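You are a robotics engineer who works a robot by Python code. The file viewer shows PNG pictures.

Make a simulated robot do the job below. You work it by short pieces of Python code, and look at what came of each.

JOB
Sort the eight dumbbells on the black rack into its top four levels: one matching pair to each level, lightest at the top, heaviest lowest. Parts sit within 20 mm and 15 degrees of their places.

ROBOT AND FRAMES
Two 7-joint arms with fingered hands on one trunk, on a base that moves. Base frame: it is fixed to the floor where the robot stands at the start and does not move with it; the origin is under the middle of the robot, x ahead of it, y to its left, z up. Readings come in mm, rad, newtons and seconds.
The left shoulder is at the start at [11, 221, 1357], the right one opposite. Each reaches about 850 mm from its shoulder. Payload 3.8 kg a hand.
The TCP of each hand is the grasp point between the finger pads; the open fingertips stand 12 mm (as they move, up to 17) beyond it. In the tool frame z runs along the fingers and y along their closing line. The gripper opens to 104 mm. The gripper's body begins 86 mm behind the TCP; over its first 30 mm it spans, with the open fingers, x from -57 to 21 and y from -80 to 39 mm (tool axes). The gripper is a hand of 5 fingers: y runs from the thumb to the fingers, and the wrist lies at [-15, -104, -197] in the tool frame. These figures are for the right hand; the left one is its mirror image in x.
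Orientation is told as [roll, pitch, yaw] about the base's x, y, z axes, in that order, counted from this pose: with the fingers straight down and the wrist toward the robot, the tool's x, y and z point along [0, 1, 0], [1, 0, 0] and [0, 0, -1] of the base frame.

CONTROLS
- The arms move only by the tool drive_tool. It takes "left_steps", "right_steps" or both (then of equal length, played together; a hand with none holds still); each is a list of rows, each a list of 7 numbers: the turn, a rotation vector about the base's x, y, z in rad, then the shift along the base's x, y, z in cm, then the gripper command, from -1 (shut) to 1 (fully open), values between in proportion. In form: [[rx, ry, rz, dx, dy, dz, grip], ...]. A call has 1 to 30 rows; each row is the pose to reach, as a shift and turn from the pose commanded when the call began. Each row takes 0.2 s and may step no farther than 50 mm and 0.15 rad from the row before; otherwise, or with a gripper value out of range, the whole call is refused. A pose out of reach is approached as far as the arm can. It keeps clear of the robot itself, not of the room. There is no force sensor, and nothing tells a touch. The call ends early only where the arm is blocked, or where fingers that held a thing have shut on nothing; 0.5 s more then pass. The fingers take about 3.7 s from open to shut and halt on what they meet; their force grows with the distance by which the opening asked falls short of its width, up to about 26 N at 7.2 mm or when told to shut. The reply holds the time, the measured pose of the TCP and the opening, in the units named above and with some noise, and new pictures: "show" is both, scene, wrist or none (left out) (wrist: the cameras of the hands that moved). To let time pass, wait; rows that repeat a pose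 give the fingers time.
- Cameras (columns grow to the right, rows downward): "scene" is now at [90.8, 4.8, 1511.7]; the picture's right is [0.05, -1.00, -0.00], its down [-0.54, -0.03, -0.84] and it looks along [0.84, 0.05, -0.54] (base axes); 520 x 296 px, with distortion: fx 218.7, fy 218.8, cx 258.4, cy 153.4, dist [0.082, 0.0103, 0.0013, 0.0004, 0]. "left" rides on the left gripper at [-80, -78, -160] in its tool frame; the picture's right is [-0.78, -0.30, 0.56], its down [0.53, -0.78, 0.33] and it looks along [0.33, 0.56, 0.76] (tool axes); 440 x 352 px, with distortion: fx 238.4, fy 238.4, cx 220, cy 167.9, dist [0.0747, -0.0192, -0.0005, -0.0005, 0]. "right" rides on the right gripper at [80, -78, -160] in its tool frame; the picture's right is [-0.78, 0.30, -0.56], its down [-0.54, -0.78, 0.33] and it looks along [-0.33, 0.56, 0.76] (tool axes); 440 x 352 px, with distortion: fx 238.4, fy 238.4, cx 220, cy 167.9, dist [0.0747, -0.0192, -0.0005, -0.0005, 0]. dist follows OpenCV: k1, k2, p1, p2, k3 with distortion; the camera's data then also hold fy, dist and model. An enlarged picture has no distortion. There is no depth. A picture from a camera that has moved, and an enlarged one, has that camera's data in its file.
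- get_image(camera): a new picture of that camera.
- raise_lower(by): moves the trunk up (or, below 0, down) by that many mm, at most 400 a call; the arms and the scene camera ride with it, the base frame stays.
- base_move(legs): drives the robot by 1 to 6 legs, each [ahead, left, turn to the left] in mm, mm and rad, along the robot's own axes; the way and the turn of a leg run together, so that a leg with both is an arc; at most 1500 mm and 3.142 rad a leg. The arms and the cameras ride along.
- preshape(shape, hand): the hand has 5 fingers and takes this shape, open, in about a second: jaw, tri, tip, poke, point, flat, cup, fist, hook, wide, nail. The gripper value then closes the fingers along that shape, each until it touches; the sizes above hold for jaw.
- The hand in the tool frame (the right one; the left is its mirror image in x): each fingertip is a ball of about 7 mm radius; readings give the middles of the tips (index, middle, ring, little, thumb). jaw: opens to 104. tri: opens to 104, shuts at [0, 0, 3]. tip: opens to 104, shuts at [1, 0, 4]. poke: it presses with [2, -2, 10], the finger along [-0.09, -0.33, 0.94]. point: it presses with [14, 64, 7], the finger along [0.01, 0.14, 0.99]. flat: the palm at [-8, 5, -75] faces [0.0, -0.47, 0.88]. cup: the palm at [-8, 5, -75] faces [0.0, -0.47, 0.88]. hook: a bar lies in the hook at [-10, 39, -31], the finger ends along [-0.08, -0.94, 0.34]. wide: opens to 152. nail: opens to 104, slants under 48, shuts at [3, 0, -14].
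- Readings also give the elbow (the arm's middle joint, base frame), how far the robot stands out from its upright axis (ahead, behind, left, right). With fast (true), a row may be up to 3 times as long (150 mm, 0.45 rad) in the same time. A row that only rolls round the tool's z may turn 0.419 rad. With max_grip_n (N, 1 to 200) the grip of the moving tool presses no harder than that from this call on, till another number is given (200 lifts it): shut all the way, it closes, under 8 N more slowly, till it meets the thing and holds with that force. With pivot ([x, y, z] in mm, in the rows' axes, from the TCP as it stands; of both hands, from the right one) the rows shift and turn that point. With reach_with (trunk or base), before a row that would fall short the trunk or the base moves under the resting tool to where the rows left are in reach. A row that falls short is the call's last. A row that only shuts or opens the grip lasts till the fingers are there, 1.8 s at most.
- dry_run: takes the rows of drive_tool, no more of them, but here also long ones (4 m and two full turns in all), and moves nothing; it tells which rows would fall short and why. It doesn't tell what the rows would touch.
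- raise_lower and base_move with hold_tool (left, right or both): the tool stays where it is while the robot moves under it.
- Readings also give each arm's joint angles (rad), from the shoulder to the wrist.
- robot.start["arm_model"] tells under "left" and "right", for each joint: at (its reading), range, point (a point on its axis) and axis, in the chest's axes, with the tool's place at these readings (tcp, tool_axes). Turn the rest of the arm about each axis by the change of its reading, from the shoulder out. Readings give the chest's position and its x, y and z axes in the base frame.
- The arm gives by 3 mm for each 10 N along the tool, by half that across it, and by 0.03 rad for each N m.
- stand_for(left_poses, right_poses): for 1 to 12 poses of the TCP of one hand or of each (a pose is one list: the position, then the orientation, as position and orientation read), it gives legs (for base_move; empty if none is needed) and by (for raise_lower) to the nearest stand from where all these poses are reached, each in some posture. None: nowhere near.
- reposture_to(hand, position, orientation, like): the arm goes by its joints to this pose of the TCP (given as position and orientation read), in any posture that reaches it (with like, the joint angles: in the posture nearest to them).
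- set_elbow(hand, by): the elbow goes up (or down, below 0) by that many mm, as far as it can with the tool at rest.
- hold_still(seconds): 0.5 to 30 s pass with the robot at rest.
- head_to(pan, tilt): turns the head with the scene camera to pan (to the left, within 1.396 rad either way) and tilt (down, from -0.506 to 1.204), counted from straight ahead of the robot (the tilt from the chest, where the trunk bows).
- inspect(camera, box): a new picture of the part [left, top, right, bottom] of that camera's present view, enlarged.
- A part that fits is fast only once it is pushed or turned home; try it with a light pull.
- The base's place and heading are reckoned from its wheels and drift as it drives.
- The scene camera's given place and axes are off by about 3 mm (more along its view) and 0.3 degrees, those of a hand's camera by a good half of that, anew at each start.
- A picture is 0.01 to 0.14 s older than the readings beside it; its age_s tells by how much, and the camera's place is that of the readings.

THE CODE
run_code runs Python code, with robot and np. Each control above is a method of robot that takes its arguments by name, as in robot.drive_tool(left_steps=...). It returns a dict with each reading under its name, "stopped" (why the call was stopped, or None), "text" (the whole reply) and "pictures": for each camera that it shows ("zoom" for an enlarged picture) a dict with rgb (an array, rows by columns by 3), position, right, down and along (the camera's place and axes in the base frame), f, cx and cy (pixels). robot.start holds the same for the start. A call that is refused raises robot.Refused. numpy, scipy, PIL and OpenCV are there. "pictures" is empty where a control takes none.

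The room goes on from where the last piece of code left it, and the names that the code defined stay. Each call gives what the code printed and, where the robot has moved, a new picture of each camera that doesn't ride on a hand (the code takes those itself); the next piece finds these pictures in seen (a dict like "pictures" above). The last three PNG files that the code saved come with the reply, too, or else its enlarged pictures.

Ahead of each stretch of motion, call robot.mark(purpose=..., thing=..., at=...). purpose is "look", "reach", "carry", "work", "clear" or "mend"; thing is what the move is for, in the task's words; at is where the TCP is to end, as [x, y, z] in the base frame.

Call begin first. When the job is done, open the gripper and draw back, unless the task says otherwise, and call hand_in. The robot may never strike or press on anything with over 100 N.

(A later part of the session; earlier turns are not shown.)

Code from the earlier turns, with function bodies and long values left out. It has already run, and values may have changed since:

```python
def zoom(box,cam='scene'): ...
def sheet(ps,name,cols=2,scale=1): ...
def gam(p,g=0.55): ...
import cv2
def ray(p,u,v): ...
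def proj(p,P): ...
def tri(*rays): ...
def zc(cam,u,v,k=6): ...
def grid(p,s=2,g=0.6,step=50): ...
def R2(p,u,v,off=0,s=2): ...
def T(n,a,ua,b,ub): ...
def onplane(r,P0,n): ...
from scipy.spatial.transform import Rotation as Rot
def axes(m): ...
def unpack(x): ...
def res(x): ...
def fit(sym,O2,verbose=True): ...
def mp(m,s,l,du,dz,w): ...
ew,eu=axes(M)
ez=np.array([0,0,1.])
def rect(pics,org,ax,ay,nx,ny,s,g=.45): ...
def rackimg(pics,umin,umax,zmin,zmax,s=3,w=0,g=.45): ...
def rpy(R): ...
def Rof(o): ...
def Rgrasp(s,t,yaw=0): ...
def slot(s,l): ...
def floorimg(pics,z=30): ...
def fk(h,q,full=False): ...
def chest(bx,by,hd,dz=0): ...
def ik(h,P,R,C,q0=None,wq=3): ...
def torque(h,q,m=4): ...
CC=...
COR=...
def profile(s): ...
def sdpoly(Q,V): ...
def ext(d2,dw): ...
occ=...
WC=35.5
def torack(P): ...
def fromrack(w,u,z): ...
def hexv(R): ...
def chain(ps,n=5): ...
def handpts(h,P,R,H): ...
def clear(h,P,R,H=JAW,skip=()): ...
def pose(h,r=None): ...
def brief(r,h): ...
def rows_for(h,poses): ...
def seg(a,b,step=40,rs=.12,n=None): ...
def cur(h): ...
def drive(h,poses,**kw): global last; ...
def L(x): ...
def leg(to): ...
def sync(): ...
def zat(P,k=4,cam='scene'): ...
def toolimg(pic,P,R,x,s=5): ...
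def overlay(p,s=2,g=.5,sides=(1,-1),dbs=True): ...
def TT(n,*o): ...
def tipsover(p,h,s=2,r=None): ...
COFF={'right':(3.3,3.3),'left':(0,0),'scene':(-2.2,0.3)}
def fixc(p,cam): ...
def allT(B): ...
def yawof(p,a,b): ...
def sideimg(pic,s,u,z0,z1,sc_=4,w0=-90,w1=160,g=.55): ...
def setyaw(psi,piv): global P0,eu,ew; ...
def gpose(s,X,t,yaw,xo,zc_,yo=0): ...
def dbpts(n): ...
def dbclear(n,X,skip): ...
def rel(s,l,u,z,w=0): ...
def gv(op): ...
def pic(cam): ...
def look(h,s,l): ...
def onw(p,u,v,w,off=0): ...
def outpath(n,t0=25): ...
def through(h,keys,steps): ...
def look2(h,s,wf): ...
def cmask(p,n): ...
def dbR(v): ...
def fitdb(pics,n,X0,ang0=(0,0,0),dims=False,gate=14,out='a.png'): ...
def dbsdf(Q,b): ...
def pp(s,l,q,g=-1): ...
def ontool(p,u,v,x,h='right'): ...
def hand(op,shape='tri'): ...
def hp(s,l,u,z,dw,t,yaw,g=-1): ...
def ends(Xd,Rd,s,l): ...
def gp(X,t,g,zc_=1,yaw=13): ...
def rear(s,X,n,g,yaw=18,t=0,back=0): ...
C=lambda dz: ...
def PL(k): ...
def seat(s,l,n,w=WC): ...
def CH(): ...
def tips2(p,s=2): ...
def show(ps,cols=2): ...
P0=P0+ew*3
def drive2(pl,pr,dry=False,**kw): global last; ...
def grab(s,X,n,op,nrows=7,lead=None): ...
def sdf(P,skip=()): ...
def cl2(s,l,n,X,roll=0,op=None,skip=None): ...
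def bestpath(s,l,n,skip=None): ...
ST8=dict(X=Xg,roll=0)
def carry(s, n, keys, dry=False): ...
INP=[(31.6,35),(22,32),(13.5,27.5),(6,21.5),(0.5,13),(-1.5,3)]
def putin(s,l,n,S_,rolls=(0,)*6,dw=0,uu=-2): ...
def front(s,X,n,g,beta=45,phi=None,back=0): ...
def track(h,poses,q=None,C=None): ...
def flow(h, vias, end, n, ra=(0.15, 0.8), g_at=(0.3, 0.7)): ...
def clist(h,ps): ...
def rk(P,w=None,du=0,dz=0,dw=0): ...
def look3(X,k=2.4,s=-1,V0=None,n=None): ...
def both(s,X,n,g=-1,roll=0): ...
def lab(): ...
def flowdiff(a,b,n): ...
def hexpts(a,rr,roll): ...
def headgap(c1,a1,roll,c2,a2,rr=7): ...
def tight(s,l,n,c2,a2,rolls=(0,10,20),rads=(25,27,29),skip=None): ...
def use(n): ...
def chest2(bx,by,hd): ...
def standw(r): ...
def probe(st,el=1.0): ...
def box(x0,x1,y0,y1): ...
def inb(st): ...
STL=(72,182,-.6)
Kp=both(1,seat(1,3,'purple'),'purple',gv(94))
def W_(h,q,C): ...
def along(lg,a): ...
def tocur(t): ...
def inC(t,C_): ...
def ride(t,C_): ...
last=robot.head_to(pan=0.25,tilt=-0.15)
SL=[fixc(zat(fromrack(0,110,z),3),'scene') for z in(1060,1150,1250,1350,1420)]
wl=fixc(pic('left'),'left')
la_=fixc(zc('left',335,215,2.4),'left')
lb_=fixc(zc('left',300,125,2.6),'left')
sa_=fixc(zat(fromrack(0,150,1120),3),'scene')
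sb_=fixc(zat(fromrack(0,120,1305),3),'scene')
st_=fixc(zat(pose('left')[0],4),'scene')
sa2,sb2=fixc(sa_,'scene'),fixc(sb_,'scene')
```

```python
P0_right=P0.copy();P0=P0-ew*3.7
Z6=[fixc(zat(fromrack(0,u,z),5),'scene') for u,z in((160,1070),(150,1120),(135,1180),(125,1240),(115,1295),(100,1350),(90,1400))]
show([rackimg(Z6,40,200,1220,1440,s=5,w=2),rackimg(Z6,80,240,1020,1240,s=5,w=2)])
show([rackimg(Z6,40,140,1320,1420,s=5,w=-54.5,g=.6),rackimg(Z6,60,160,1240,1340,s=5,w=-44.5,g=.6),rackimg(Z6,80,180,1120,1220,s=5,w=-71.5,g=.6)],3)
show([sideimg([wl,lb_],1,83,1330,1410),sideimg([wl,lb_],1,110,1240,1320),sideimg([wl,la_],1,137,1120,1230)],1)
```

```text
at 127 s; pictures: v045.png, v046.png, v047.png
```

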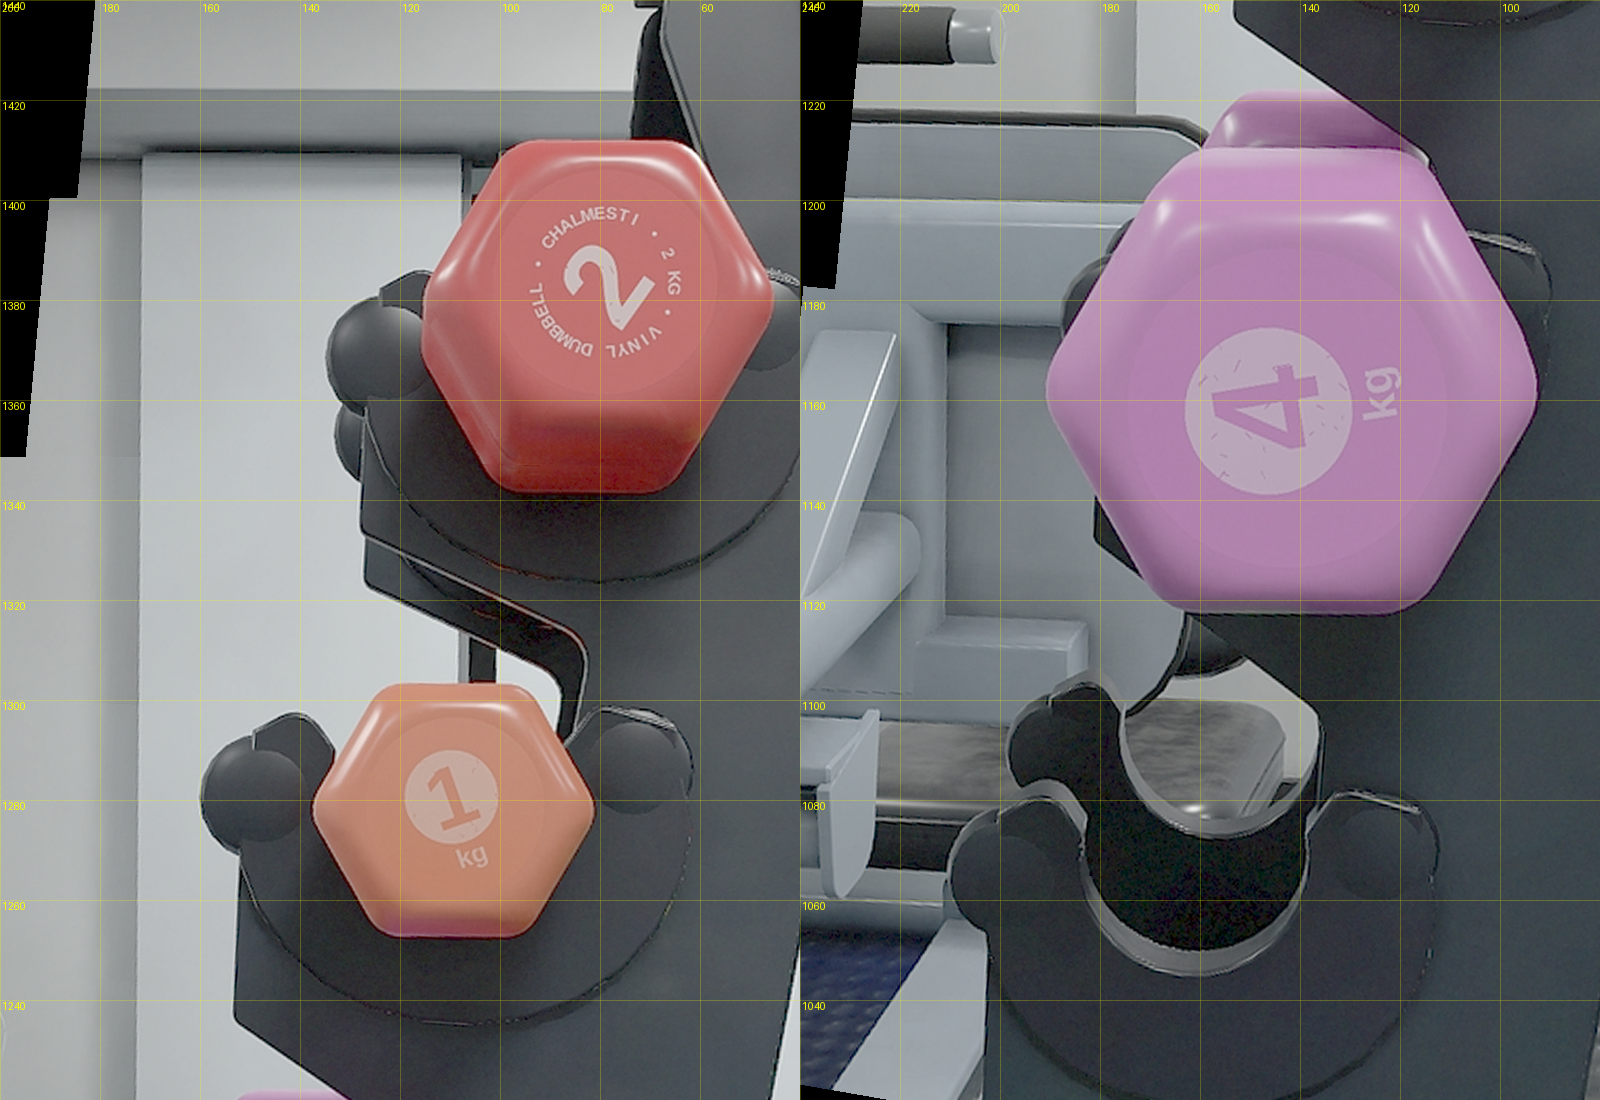

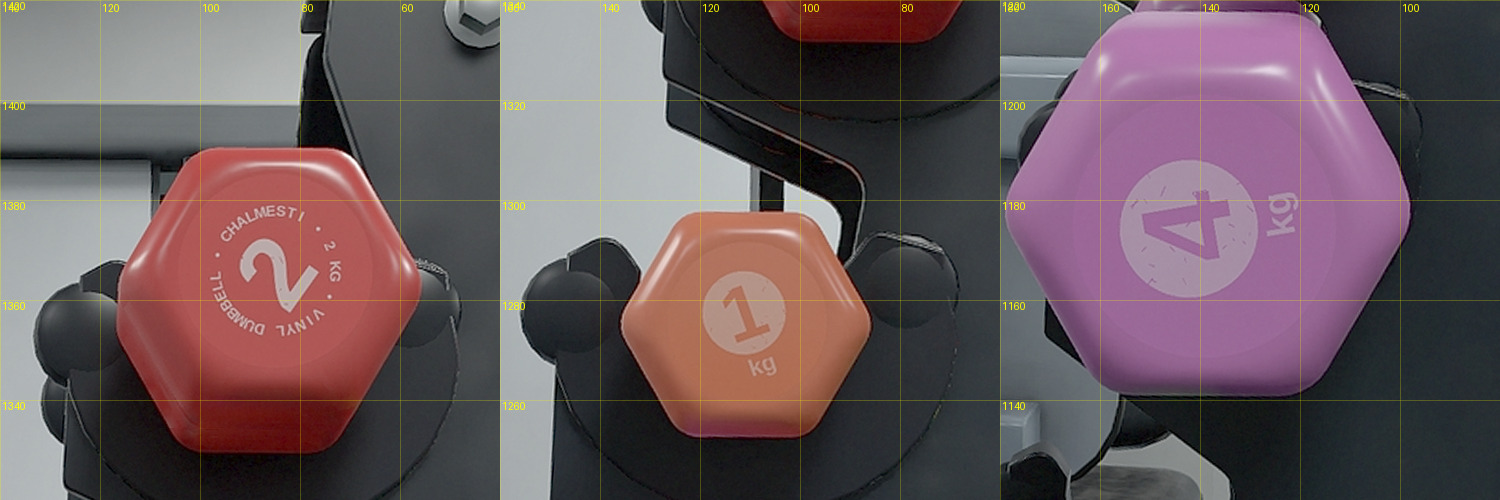

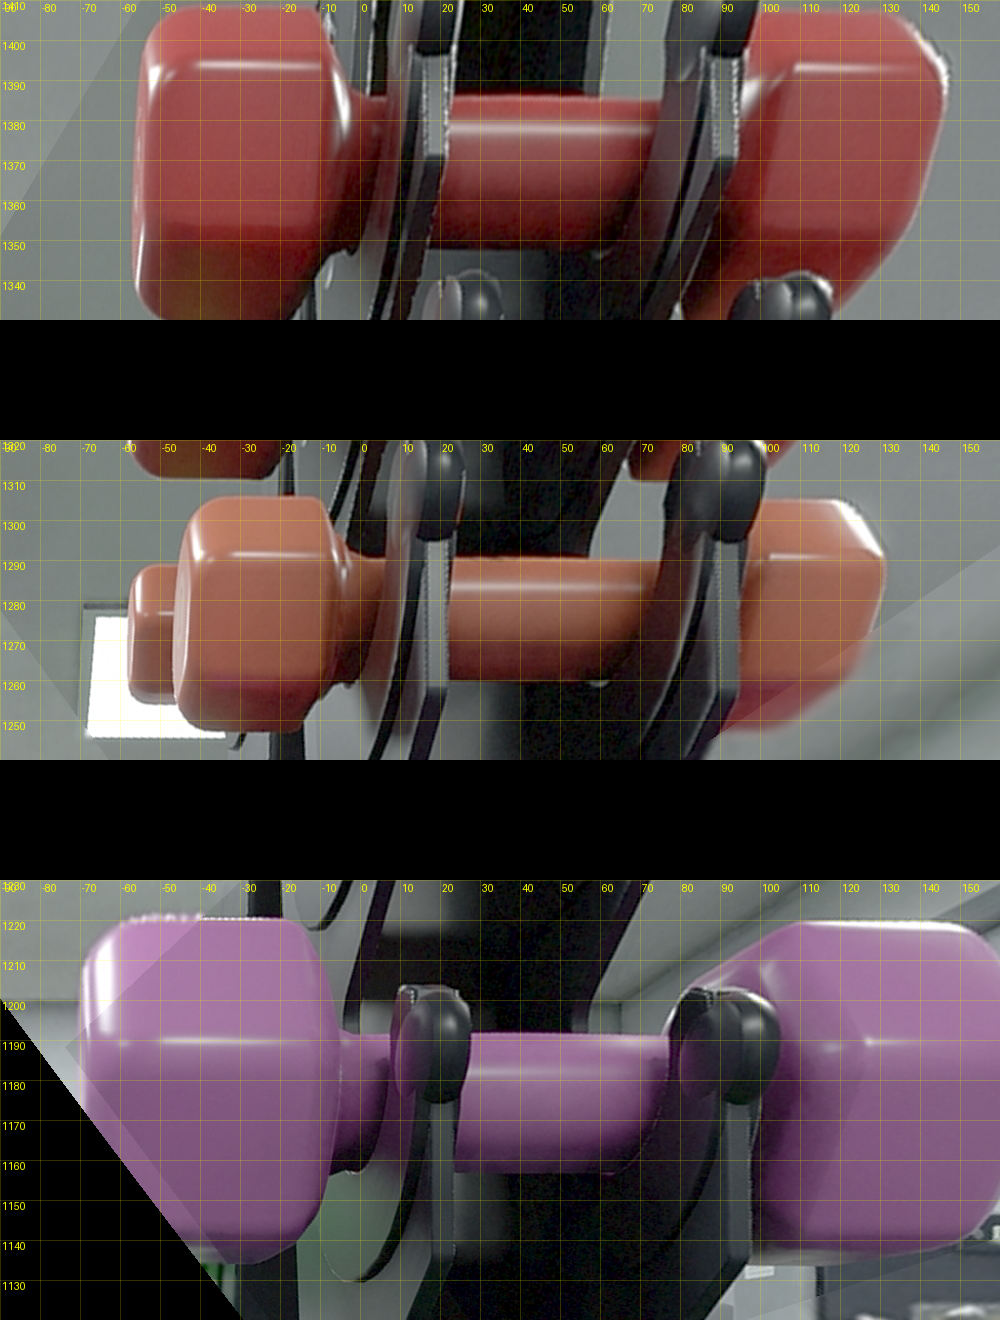

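```python
CC.update({(1,1):(86,1373.7),(1,2):(111.3,1284.5),(1,3):(139,1180.2),(1,4):(161,1068),(1,5):(181,907),(1,6):(207,765)})
COR.update({(1,1):(128,1333.5),(1,2):(153,1236),(1,3):(181,1131.5),(1,4):(203,1007),(1,5):(223,855),(1,6):(247,710)})
PROF={s:profile(s) for s in(1,-1)};SU=-1
use('purple');Xp=fromrack(WC+.5,138.3,1174.5);K=both(1,Xp,'purple',gv(94))
pl=flow('left',[rk(K['left'][0],du=70)],K['left'],24)
pr=flow('right',[rk(K['right'][0],-160,-150,-20),rk(K['right'][0],-125,-8)],K['right'],24,ra=(0,.7))
print(clist('left',pl),clist('right',pr))
ways=[('purple',rel(1,3,75,35)),('purple',rel(1,4,60,40)),('purple',seat(1,4,'purple')),('orange',seat(1,2,'orange')),('orange',rel(1,1,70,45)),('green',seat(1,5,'green'))];Ks=[]
for n,X in ways: use(n);Ks.append(both(1,X,n))
use('purple')
print(drive2(pl+[k['left'] for k in Ks],pr+[k['right'] for k in Ks],True)[:500])
for (a,e1),(b_,e2) in list(zip(track('left',pl+[k['left'] for k in Ks]),track('right',pr+[k['right'] for k in Ks])))[3::1][::1][17:]: print(a,round(e1,1),b_,round(e2,1))
print([cl2(1,3,'purple',rel(1,3,u,z)) for u,z in INP],[cl2(1,4,'purple',rel(1,4,u,z),skip=[(1,3)]) for u,z in INP])
print(max(np.linalg.norm(a[0]-b[0]) for ps in(pl,pr) for a,b in zip(ps[1:],ps[:-1])),max(Rot.from_matrix(a[1]@b[1].T).magnitude() for ps in(pl,pr) for a,b in zip(ps[1:],ps[:-1])))
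```

```text
[82.8, 80.5, 77.9, 75.0, 71.8, 68.1, 64.1, 60.2, 56.3, 51.7, 47.8, 44.8, 42.2, 34.6, 26.7, 20.0, 14.9, 11.7, 10.1, 9.2, 8.5, 7.8, 4.6, 1.5] [178.2, 171.7, 164.2, 155.1, 144.5, 132.6, 120.3, 109.0, 100.0, 93.9, 89.6, 90.7, 99.7, 92.5, 73.2, 60.8, 51.9, 42.8, 32.4, 21.0, 11.8, 8.4, 8.1, 3.6]
every row is in reach
left fingertips at the last pose, as now bent (base frame): [[770.0, 46.0, 954.0], [787.0, 49.0, 954.0], [795.0, 110.0, 892.0], [806.0, 119.0, 890.0], [779.0, 49.0, 843.0]]
right fingertips at the last pose, as now bent (base frame): [[645.0, 116.0, 918.0], [646.0, 111.0, 934.0], [581.0, 53.0, 926.0], [575.0, 46.0, 936.0], [629.0, 21.0, 872.0]]
[ 1.53  1.1  -1.12  1.35  0.64  0.76  1.03] 0.0 [ 1.85  0.45 -1.27  2.01  0.27 -0.51  0.29] 0.0
[ 1.53  1.09 -1.12  1.35  0.64  0.75  1.02] 0.0 [ 1.85  0.43 -1.28  1.96  0.27 -0.48  0.29] 0.0
[ 1.53  1.09 -1.12  1.35  0.64  0.75  1.02] 0.0 [ 1.86  0.41 -1.29  1.92  0.27 -0.46  0.28] 0.0
[ 1.53  1.08 -1.12  1.35  0.64  0.74  1.01] 0.0 [ 1.86  0.39 -1.29  1.87  0.27 -0.44  0.28] 0.0
[ 1.62  1.21 -1.14  1.32  0.56  0.81  1.22] 0.0 [ 1.98  0.15 -1.28  1.74  0.31 -0.56  0.29] 0.0
[ 1.4   1.23 -1.16  1.32  0.69  0.99  1.01] 0.0 [ 1.66  0.15 -1.32  1.83 -0.03 -0.57  0.33] 0.1
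[ 1.34  1.09 -1.17  1.3   0.72  0.97  0.86] 0.0 [ 1.52  0.34 -1.31  1.92 -0.13 -0.44  0.33] 0.0
[ 1.86  0.96 -1.27  1.19  0.52  0.75  1.32] 0.1 [ 2.14  0.39 -1.36  1.69  0.4  -0.34  0.33] 0.1
[ 2.24  0.82 -1.42  0.83  0.32  0.82  1.73] 0.1 [ 2.49  0.15 -1.39  1.24  1.19 -0.31 -0.22] 0.4
[ 1.19  0.92 -1.35  0.95  0.78  1.34  0.74] 0.1 [ 0.79  0.12 -1.02  1.72  0.24 -0.14 -0.76] 0.2
[(5.5, 18.7, 27.1, 42.4), (3.6, 16.1, 22.6, 39.7), (3.6, 12.7, 18.9, 38.9), (4.6, 15.0, 15.4, 38.3), (5.3, 18.7, 15.8, 38.9), (3.5, 18.7, 15.9, 38.9)] [(5.5, 18.7, 27.1, 42.4), (3.6, 18.7, 22.6, 39.7), (3.6, 18.7, 20.0, 38.9), (4.6, 18.7, 18.1, 38.9), (5.3, 18.7, 15.9, 38.9), (3.5, 18.7, 15.9, 38.9)]
34.35723079640282 0.06340521462755952
at 127 s; pictures: scene
```

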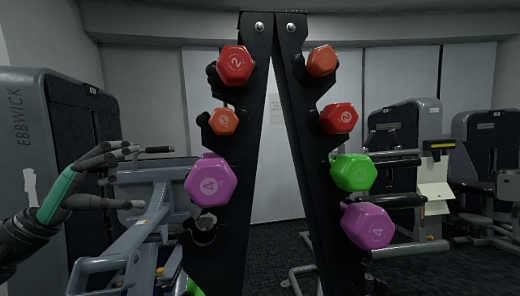

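```python
drive2(pl+[K['left'][:2]+(-1,)],pr+[K['right'][:2]+(-1,)])
ST8.update(X=Xp,roll=0)
V=look3(Xp,s=1);V0=V
def lab(): return zc('right',205,205,3.2)
show([rackimg([fixc(lab(),'right')],80,200,1120,1240,s=6,w=-71,g=.6)],1)
```

```text
t 134.2 stopped None pos [777.4, 12.0, 1174.2] rack [ 111.64  143.5  1174.2 ] open 68.1 q [1.503, 1.079, -1.077, 1.367, 0.621, 0.723, 1.014]
  err [-0.82  0.55 -0.3 ] [0. 2. 6.] tips [[-9.0, 42.9, 4.0], [9.2, 42.9, 4.6], [25.9, -6.6, -62.0], [35.9, -7.5, -68.4], [-0.1, -43.4, 3.3]]
t 134.2 stopped None pos [620.8, 28.9, 1175.8] rack [ -45.72  136.81 1175.8 ] open 85.8 q [1.895, 0.398, -1.33, 1.876, 0.229, -0.429, 0.349]
  err [ 2.02 -1.29  0.4 ] [-2.  1. -1.] tips [[8.0, 44.1, 5.7], [-9.0, 43.0, 4.0], [-25.3, -7.1, -61.2], [-35.9, -7.9, -67.7], [0.1, -44.1, 5.1]]
at 134 s; pictures: scene, v048.png, v049.png, v050.png
```

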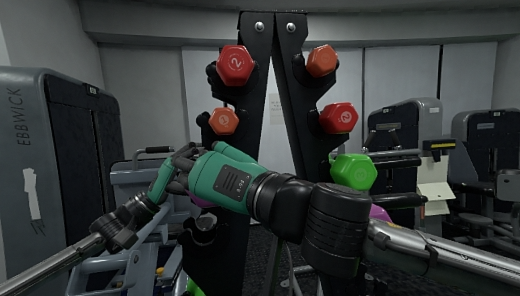

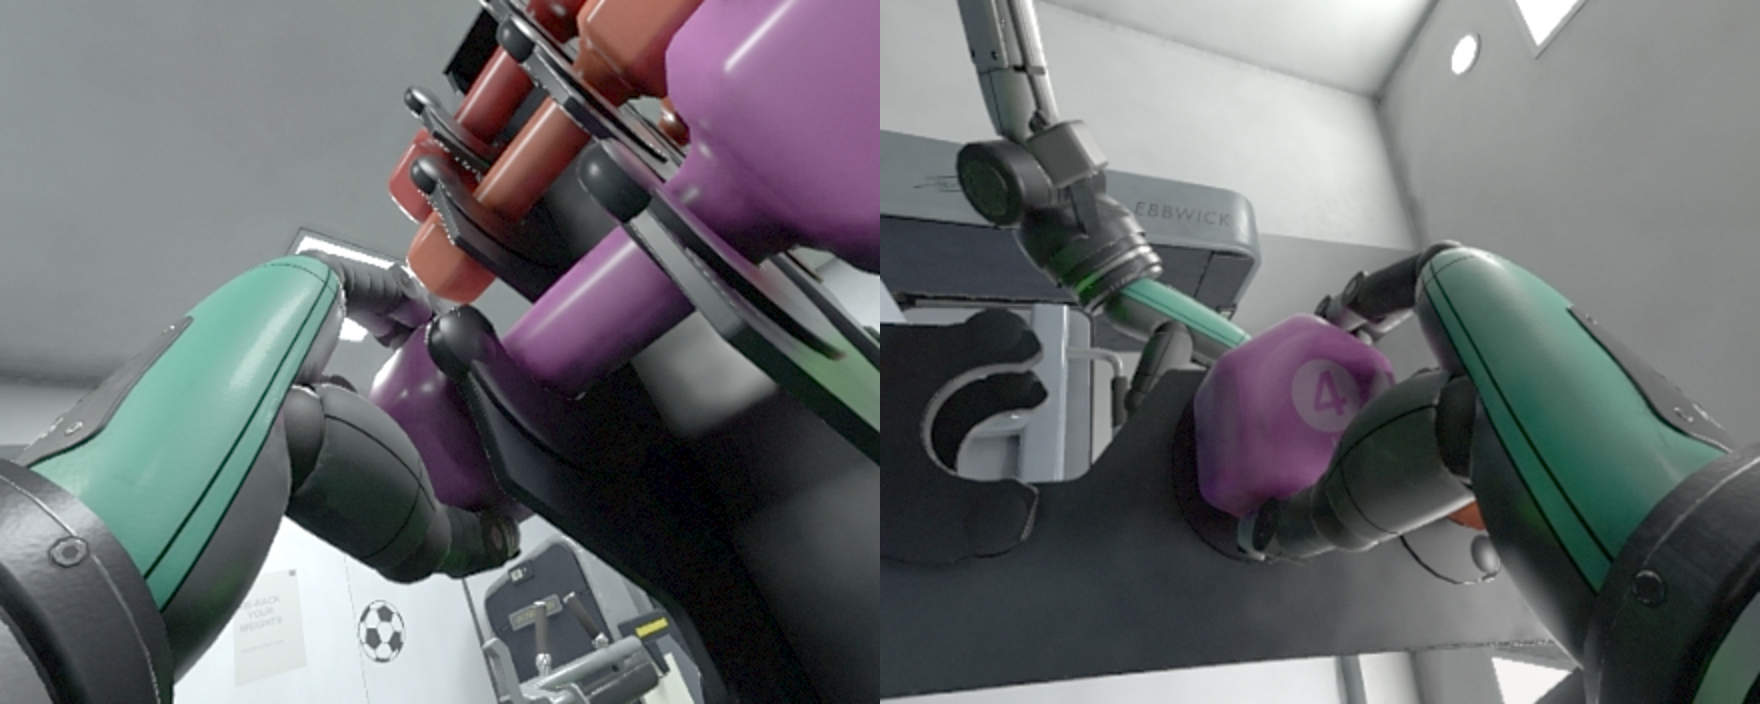

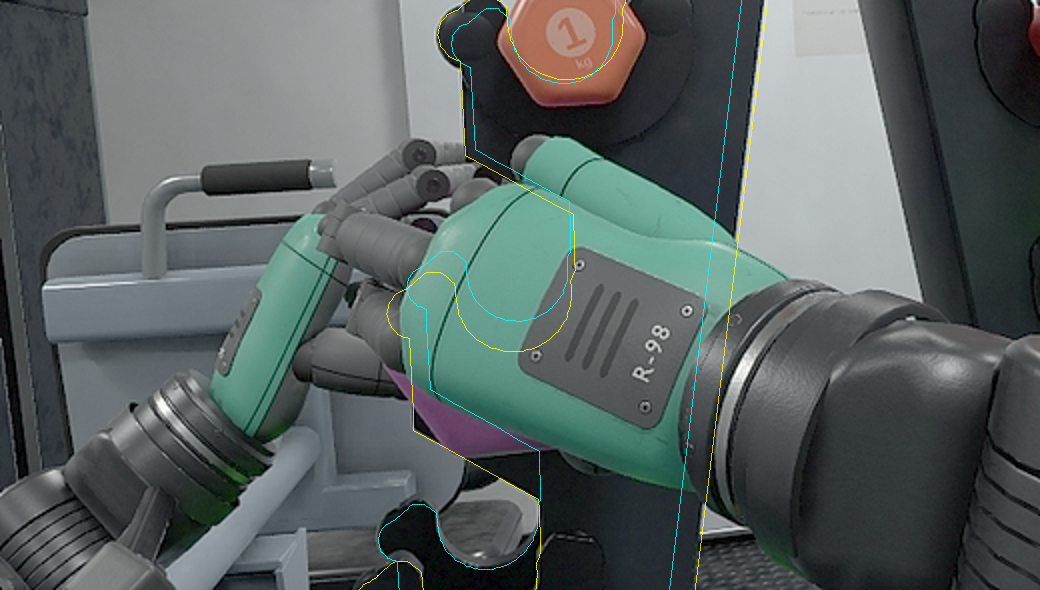

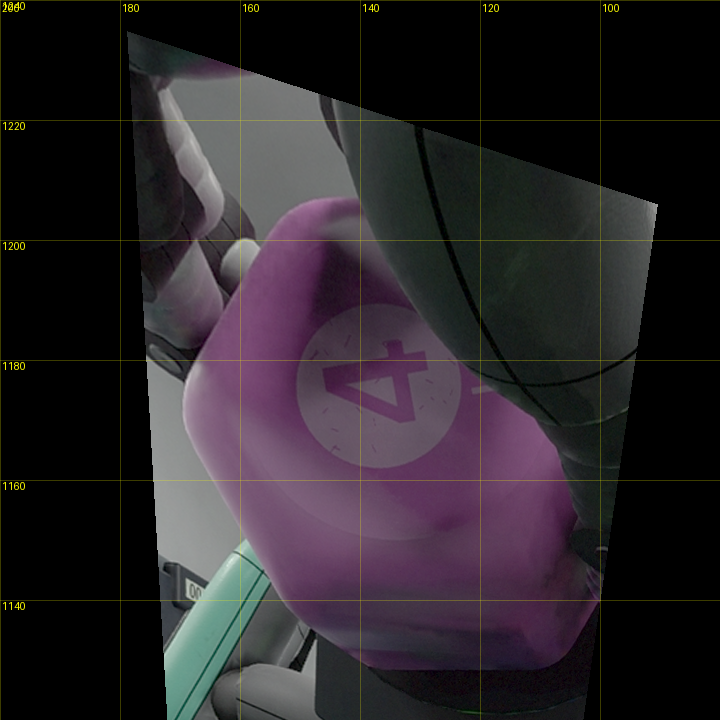

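```python
robot.mark(purpose='carry',thing='purple 4 kg dumbbell to level 4, left side',at=L(both(1,seat(1,4,'purple'),'purple')['left'][0]))
carry(1,'purple',[(rel(1,3,-.5,12,.5),0,4)])
V=look3(ST8['X'],s=1);la=lab()
show([sideimg([V[0]],1,138.5,1120,1240),rackimg([fixc(la,'right')],80,200,1120,1240,s=6,w=-71,g=.6)])
```

```text
5 rows
t 136.8 stopped None pos [780.4, 9.3, 1190.5] rack [ 115.01  141.28 1190.5 ] open 69.6 q [1.55, 1.086, -1.084, 1.374, 0.59, 0.693, 1.068]
  err [ 2.15 -2.35 -1.7 ] [9. 4. 2.] tips [[-8.6, 36.8, 3.6], [8.6, 37.0, 4.1], [24.8, -3.9, -65.0], [37.1, -4.5, -70.0], [2.0, -50.1, 2.6]]
t 136.8 stopped None pos [622.5, 29.5, 1190.8] rack [ -44.13  137.65 1190.8 ] open 85.1 q [1.953, 0.398, -1.335, 1.861, 0.279, -0.417, 0.349]
  err [ 3.69 -0.89 -2.3 ] [-3. -2.  5.] tips [[9.9, 43.2, 7.2], [-8.2, 40.3, 4.0], [-25.3, -3.5, -66.1], [-36.9, -6.0, -70.0], [8.8, -45.4, 4.7]]
at 137 s; pictures: scene, v051.png, v052.png, v053.png
```

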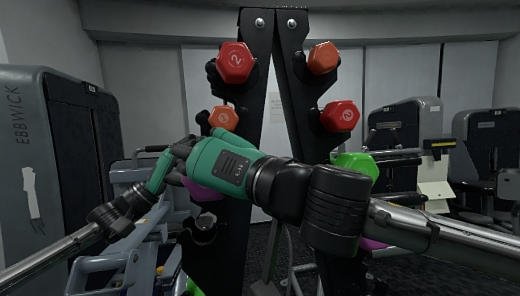

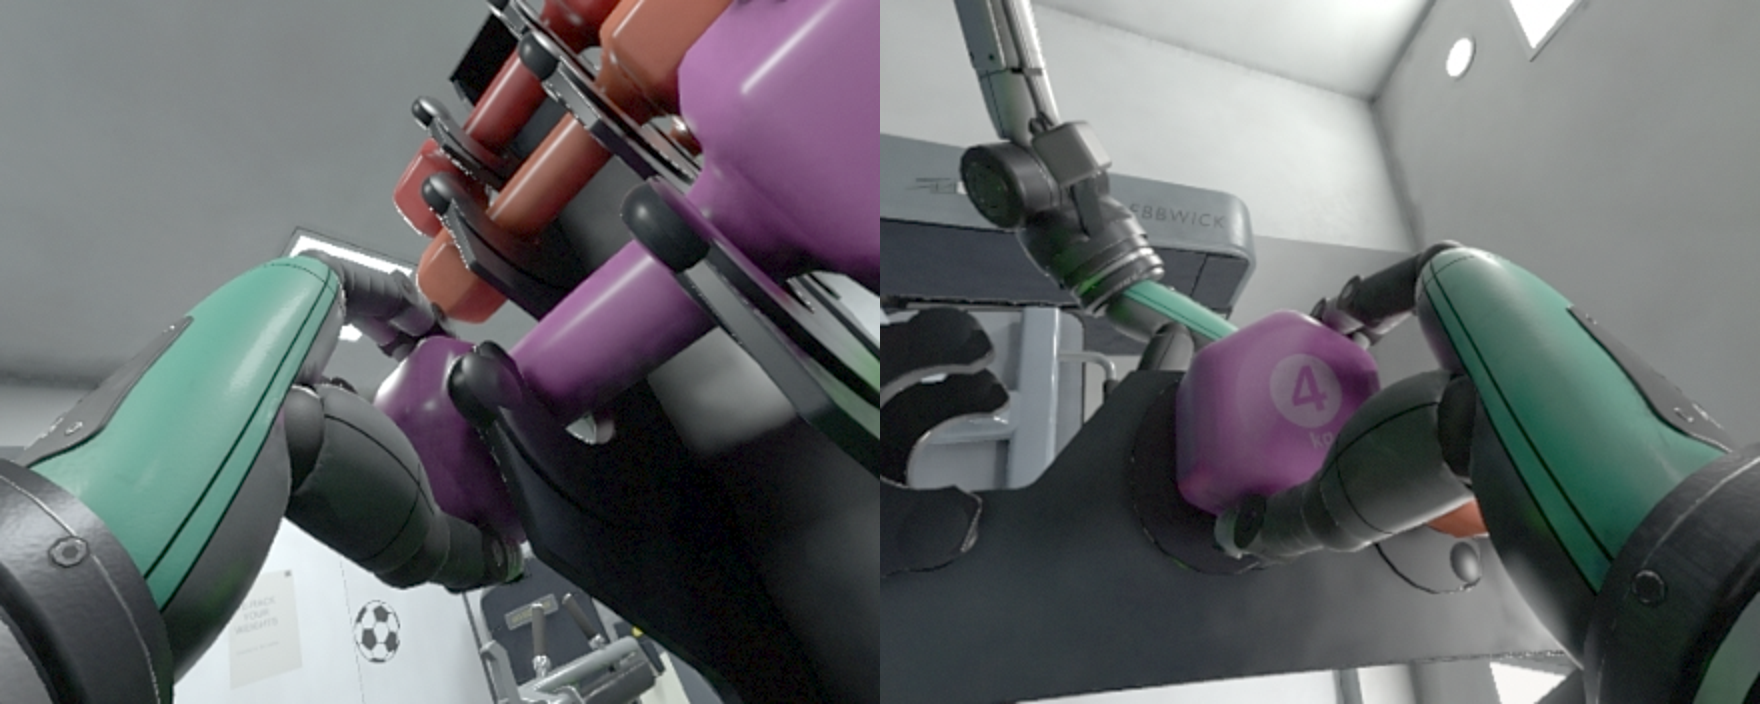

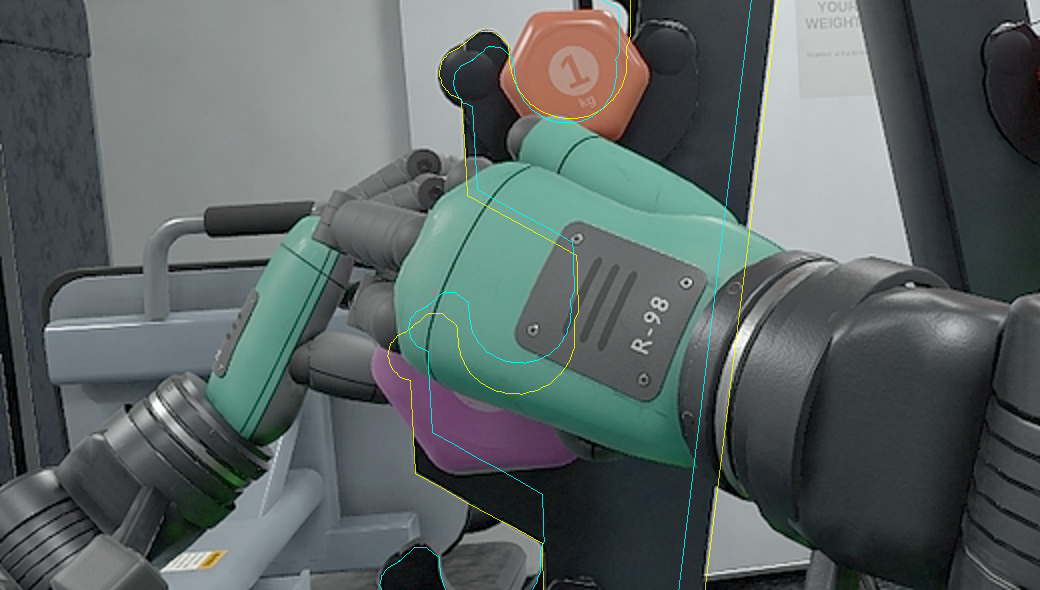

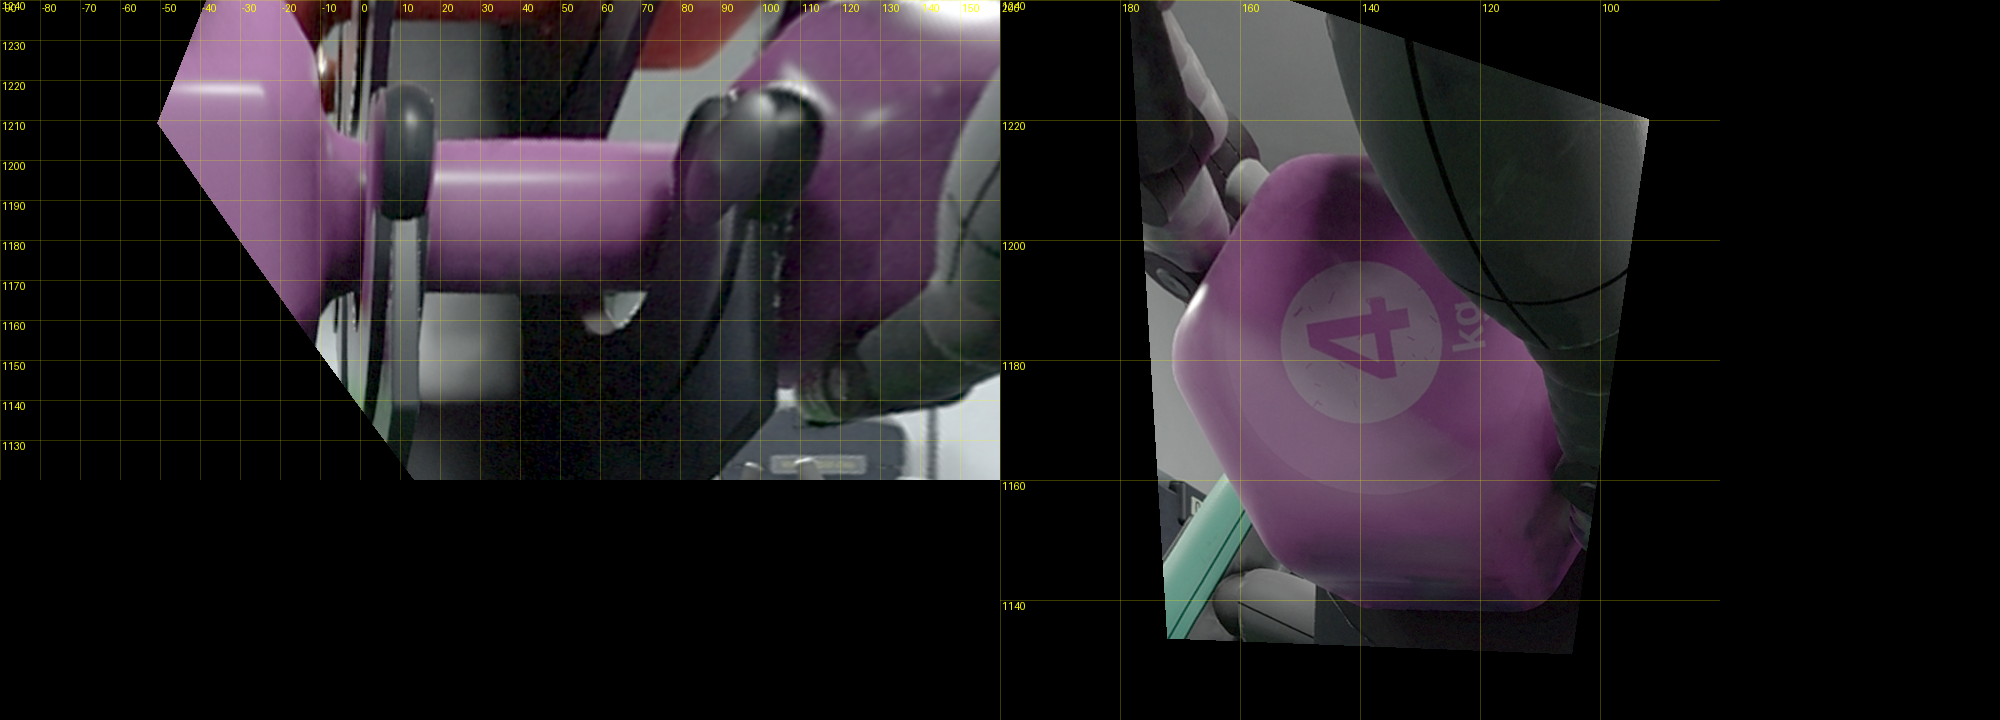

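```python
def flowdiff(a,b,n):
    ga,gb=[cv2.cvtColor(p['rgb'],cv2.COLOR_RGB2GRAY) for p in(a,b)];m=cv2.erode(cv2.morphologyEx(cmask(a,n),cv2.MORPH_CLOSE,np.ones((61,61))),np.ones((21,21)))
    pts=cv2.goodFeaturesToTrack(cv2.GaussianBlur(ga,(5,5),0),40,.1,6,mask=m);q,st,_=cv2.calcOpticalFlowPyrLK(ga,gb,pts,None);dd=np.median((q-pts)[st==1],0)/(a['f']/175);print('slip mm',dd,len(pts));return float(np.linalg.norm(dd))
S_=7.8
carry(1,'purple',[(rel(1,3,0,13+S_,-1.5),0,5),(rel(1,3,4,20.5+S_,-1.5),0,5)])
lb=lab();sl=flowdiff(la,lb,'purple')
keys=[(rel(1,3,u,z+S_,-1.5),0,6) for u,z in((12.5,27.3),(22,31.8),(32,34))]+[(rel(1,3,52,32+S_,-1.5),0,10),(rel(1,3,72,18+S_,-1.5),0,13),(rel(1,3,82,-5+S_,-1.5),0,14),(rel(1,3,82,-40+S_,-1.5),0,14),(rel(1,4,54,46+S_,-1.5),0,14),(rel(1,4,46,37+S_,-1.5),0,7)]
cs=[cl2(1,3,'purple',X-ez*S_,r_) for X,r_,_ in keys];print(cs)
d=carry(1,'purple',keys,True);print(d[:100])
if sl<.6 and d.startswith('every') and min(min(c) for c in cs)>3:
    carry(1,'purple',keys);del occ[1,3]
    lc=lab();flowdiff(lb,lc,'purple')
    V=look3(ST8['X'],k=3,s=1)
    show([sideimg([V[0]],1,207,1040,1160),rackimg([fixc(lc,'right')],140,260,1040,1160,s=6,w=-71,g=.6)])
else: show([grid(la),grid(lb)])
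```

```text
4 rows
t 138.0 stopped None pos [778.4, 14.0, 1206.3] rack [ 112.33  145.63 1206.3 ] open 69.6 q [1.581, 1.094, -1.084, 1.377, 0.574, 0.675, 1.105]
  err [ 1.45 -2.4  -2.2 ] [9. 5. 2.] tips [[-8.6, 36.8, 3.6], [8.6, 37.0, 4.1], [24.8, -3.9, -65.0], [37.1, -4.5, -70.0], [2.0, -50.1, 2.6]]
t 138.0 stopped None pos [621.4, 35.2, 1207.7] rack [ -46.07  143.13 1207.7 ] open 85.1 q [2.004, 0.387, -1.339, 1.841, 0.33, -0.421, 0.344]
  err [ 3.89  0.07 -1.7 ] [-3. -0.  6.] tips [[9.9, 43.2, 7.2], [-8.2, 40.3, 4.0], [-25.3, -3.5, -66.1], [-36.9, -6.0, -70.0], [8.8, -45.4, 4.7]]
slip mm [-0.03  0.  ] 4
[(4.1, 12.3, 18.1, 40.0), (3.4, 16.2, 21.2, 41.2), (4.5, 17.2, 25.8, 44.0), (10.6, 17.2, 33.4, 41.2), (13.0, 17.2, 46.6, 40.4), (17.1, 17.2, 53.0, 40.6), (23.3, 17.2, 42.5, 44.0), (21.2, 17.2, 34.4, 45.5), (11.2, 17.2, 31.0, 43.1)]
20 rows
every row is in reach
left fingertips at the last pose, as now bent (base frame): [[779.0, 74.0, 115
20 rows
t 142.5 stopped None pos [789.0, 78.2, 1110.3] rack [ 113.22  210.69 1110.3 ] open 69.5 q [1.414, 1.232, -1.164, 1.37, 0.709, 0.939, 0.979]
  err [ 2.49 -1.48 -2.5 ] [7. 8. 3.] tips [[-8.2, 35.9, 4.3], [8.6, 37.0, 4.1], [24.8, -3.9, -65.0], [37.1, -4.5, -70.0], [3.5, -50.9, 1.7]]
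t 142.5 stopped None pos [632.8, 96.8, 1109.6] rack [ -44.    205.74 1109.6 ] open 85.1 q [1.738, 0.215, -1.367, 1.862, -0.051, -0.548, 0.429]
  err [ 5.73 -1.61 -4.1 ] [-3. -0.  6.] tips [[9.9, 43.2, 7.2], [-8.2, 40.3, 4.0], [-25.3, -3.5, -66.1], [-36.9, -6.0, -70.0], [8.6, -46.0, 4.8]]
slip mm [-0.02 -0.09] 6
at 142 s; pictures: scene, v054.png, v055.png, v056.png
```

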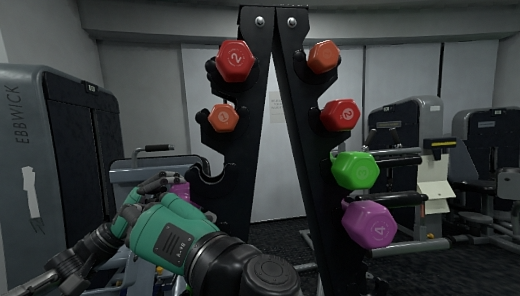

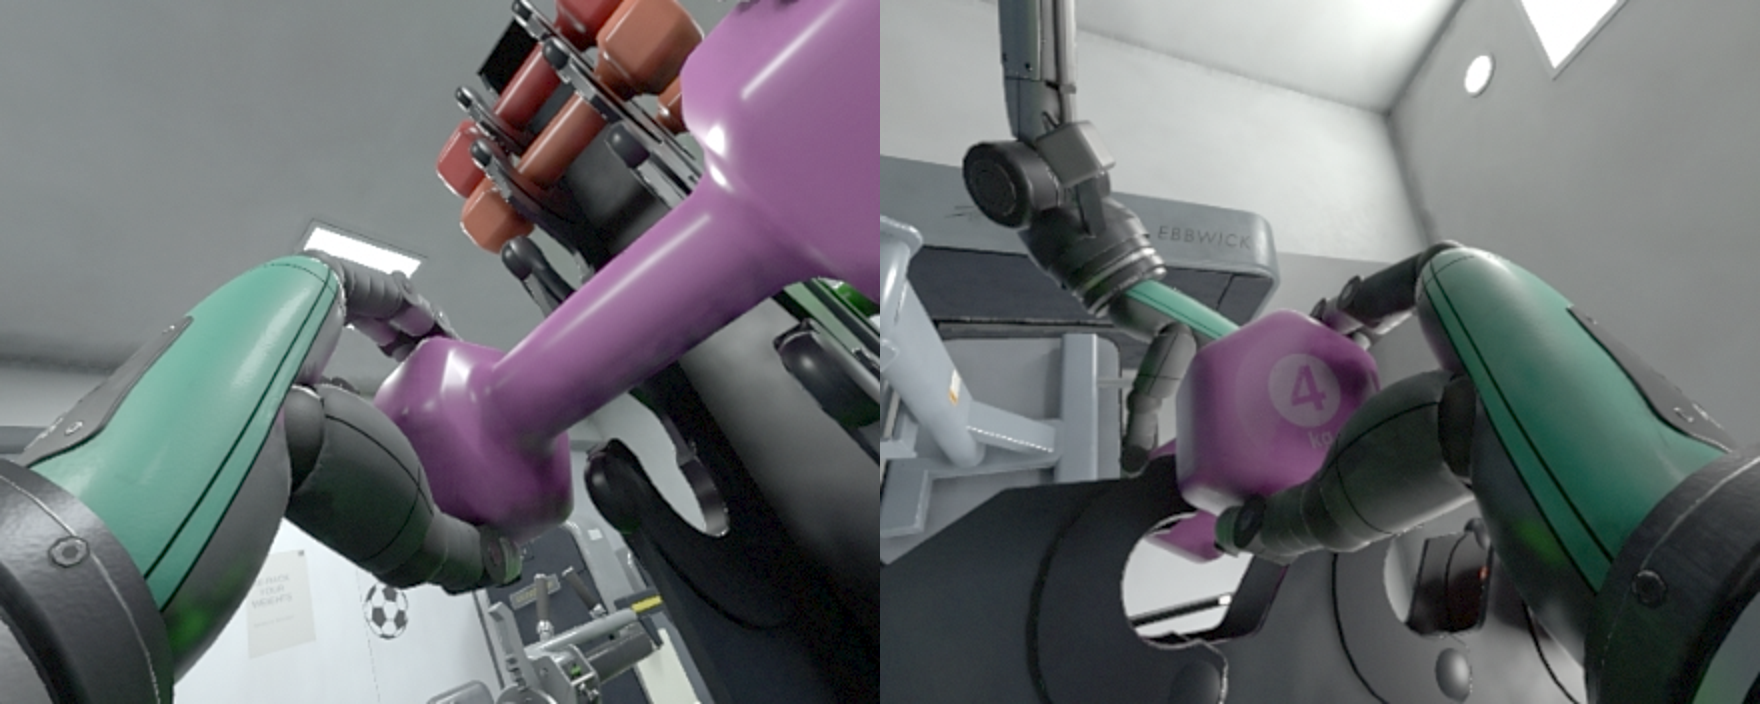

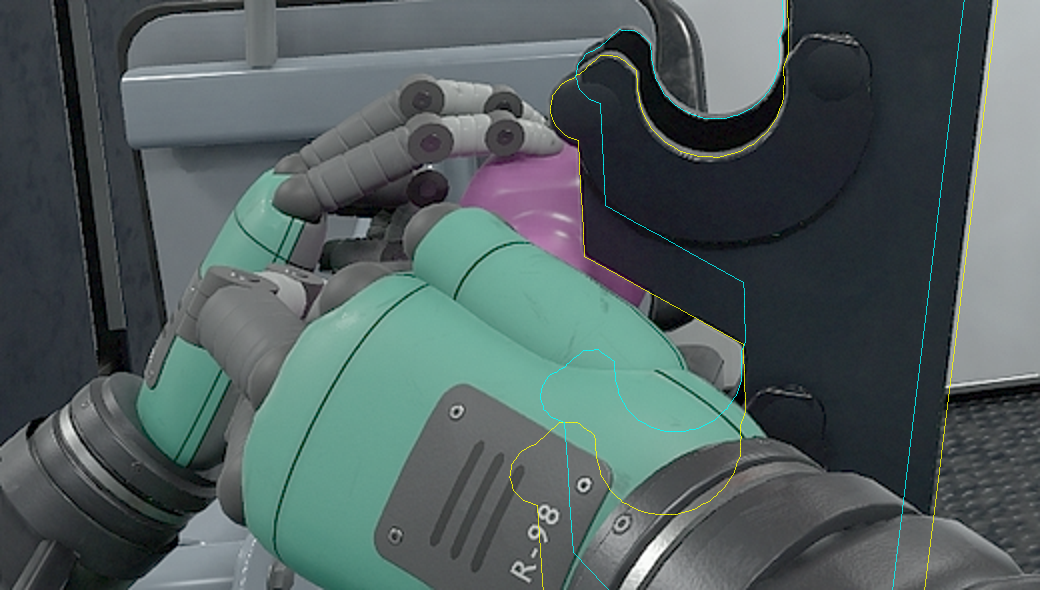

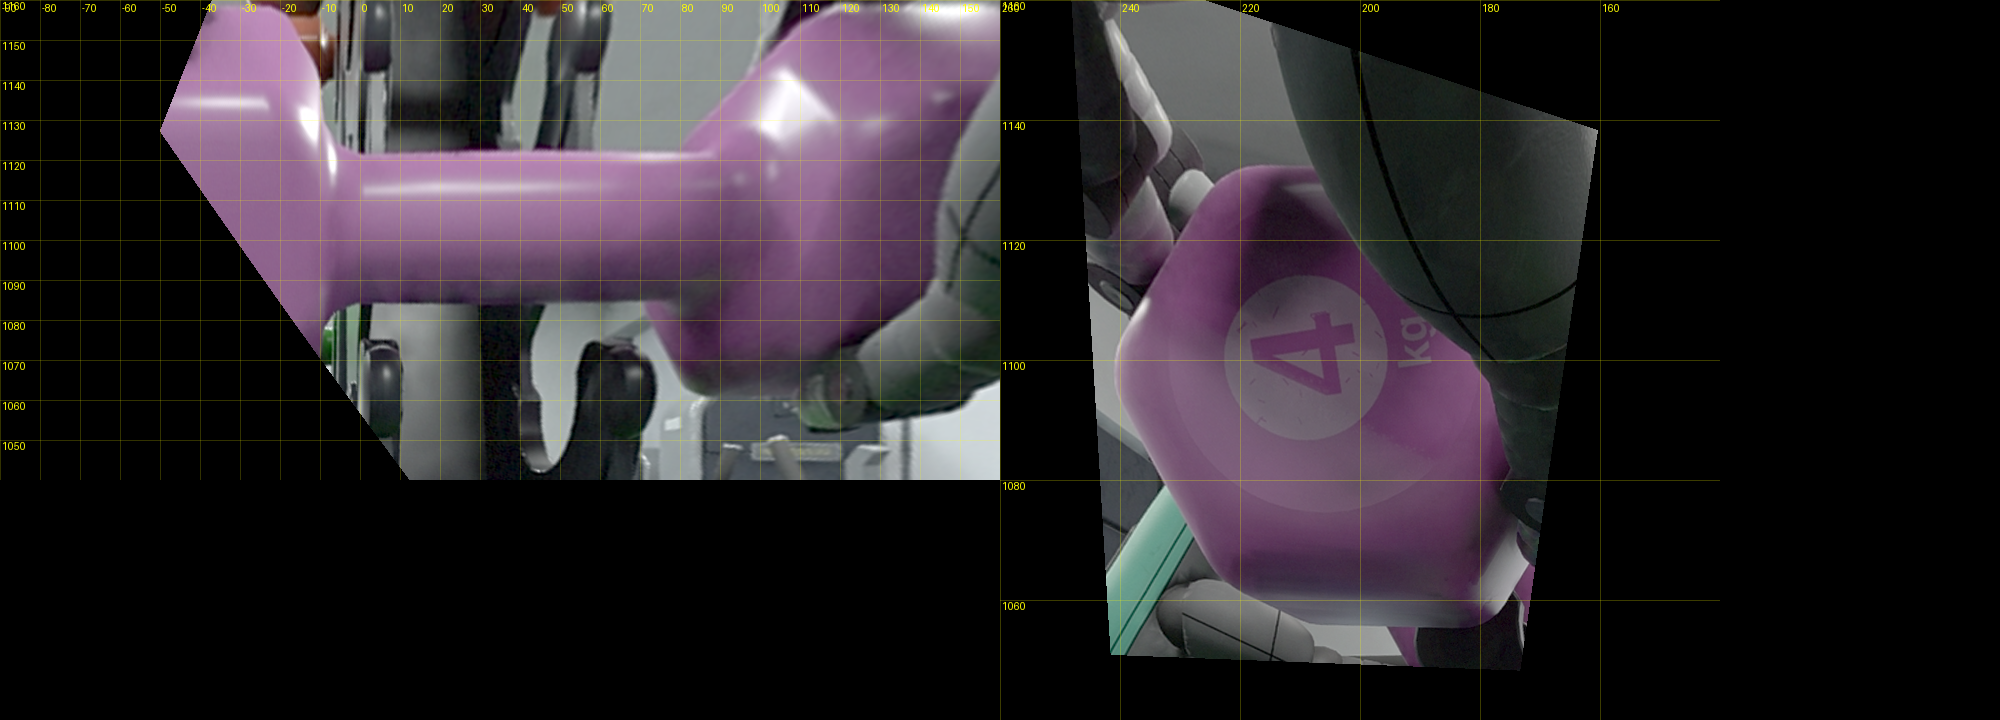

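```python
keys=putin(1,4,'purple',9.8,dw=-3,uu=-.5);keys[-1]=(rel(1,4,-.5,-7,-1),0,4.5)
carry(1,'purple',keys)
V=look3(ST8['X'],k=3,s=1)
show([sideimg([V[0]],1,160.5,1010,1130),rackimg([fixc(lab(),'right')],100,220,1000,1120,s=6,w=-71,g=.6)])
```

```text
18 rows
t 146.5 stopped None pos [779.2, 33.9, 1067.4] rack [ 110.15  165.42 1067.4 ] open 69.5 q [1.328, 1.112, -1.152, 1.339, 0.738, 0.949, 0.843]
  err [-0.86  0.27  6.4 ] [-7.  4.  5.] tips [[-7.5, 37.7, 4.0], [8.5, 37.8, 4.0], [24.8, -3.9, -65.0], [37.1, -4.5, -70.0], [1.5, -49.2, 2.7]]
t 146.5 stopped None pos [623.4, 48.7, 1066.4] rack [ -46.11  156.77 1066.4 ] open 86.0 q [1.573, 0.354, -1.344, 1.925, -0.176, -0.443, 0.429]
  err [ 2.78 -3.66  4.5 ] [-0. -5.  4.] tips [[8.0, 44.9, 5.6], [-8.8, 42.1, 3.6], [-25.3, -3.5, -66.1], [-36.9, -6.0, -70.0], [4.0, -43.9, 4.7]]
at 146 s; pictures: scene, v057.png, v058.png, v059.png
```

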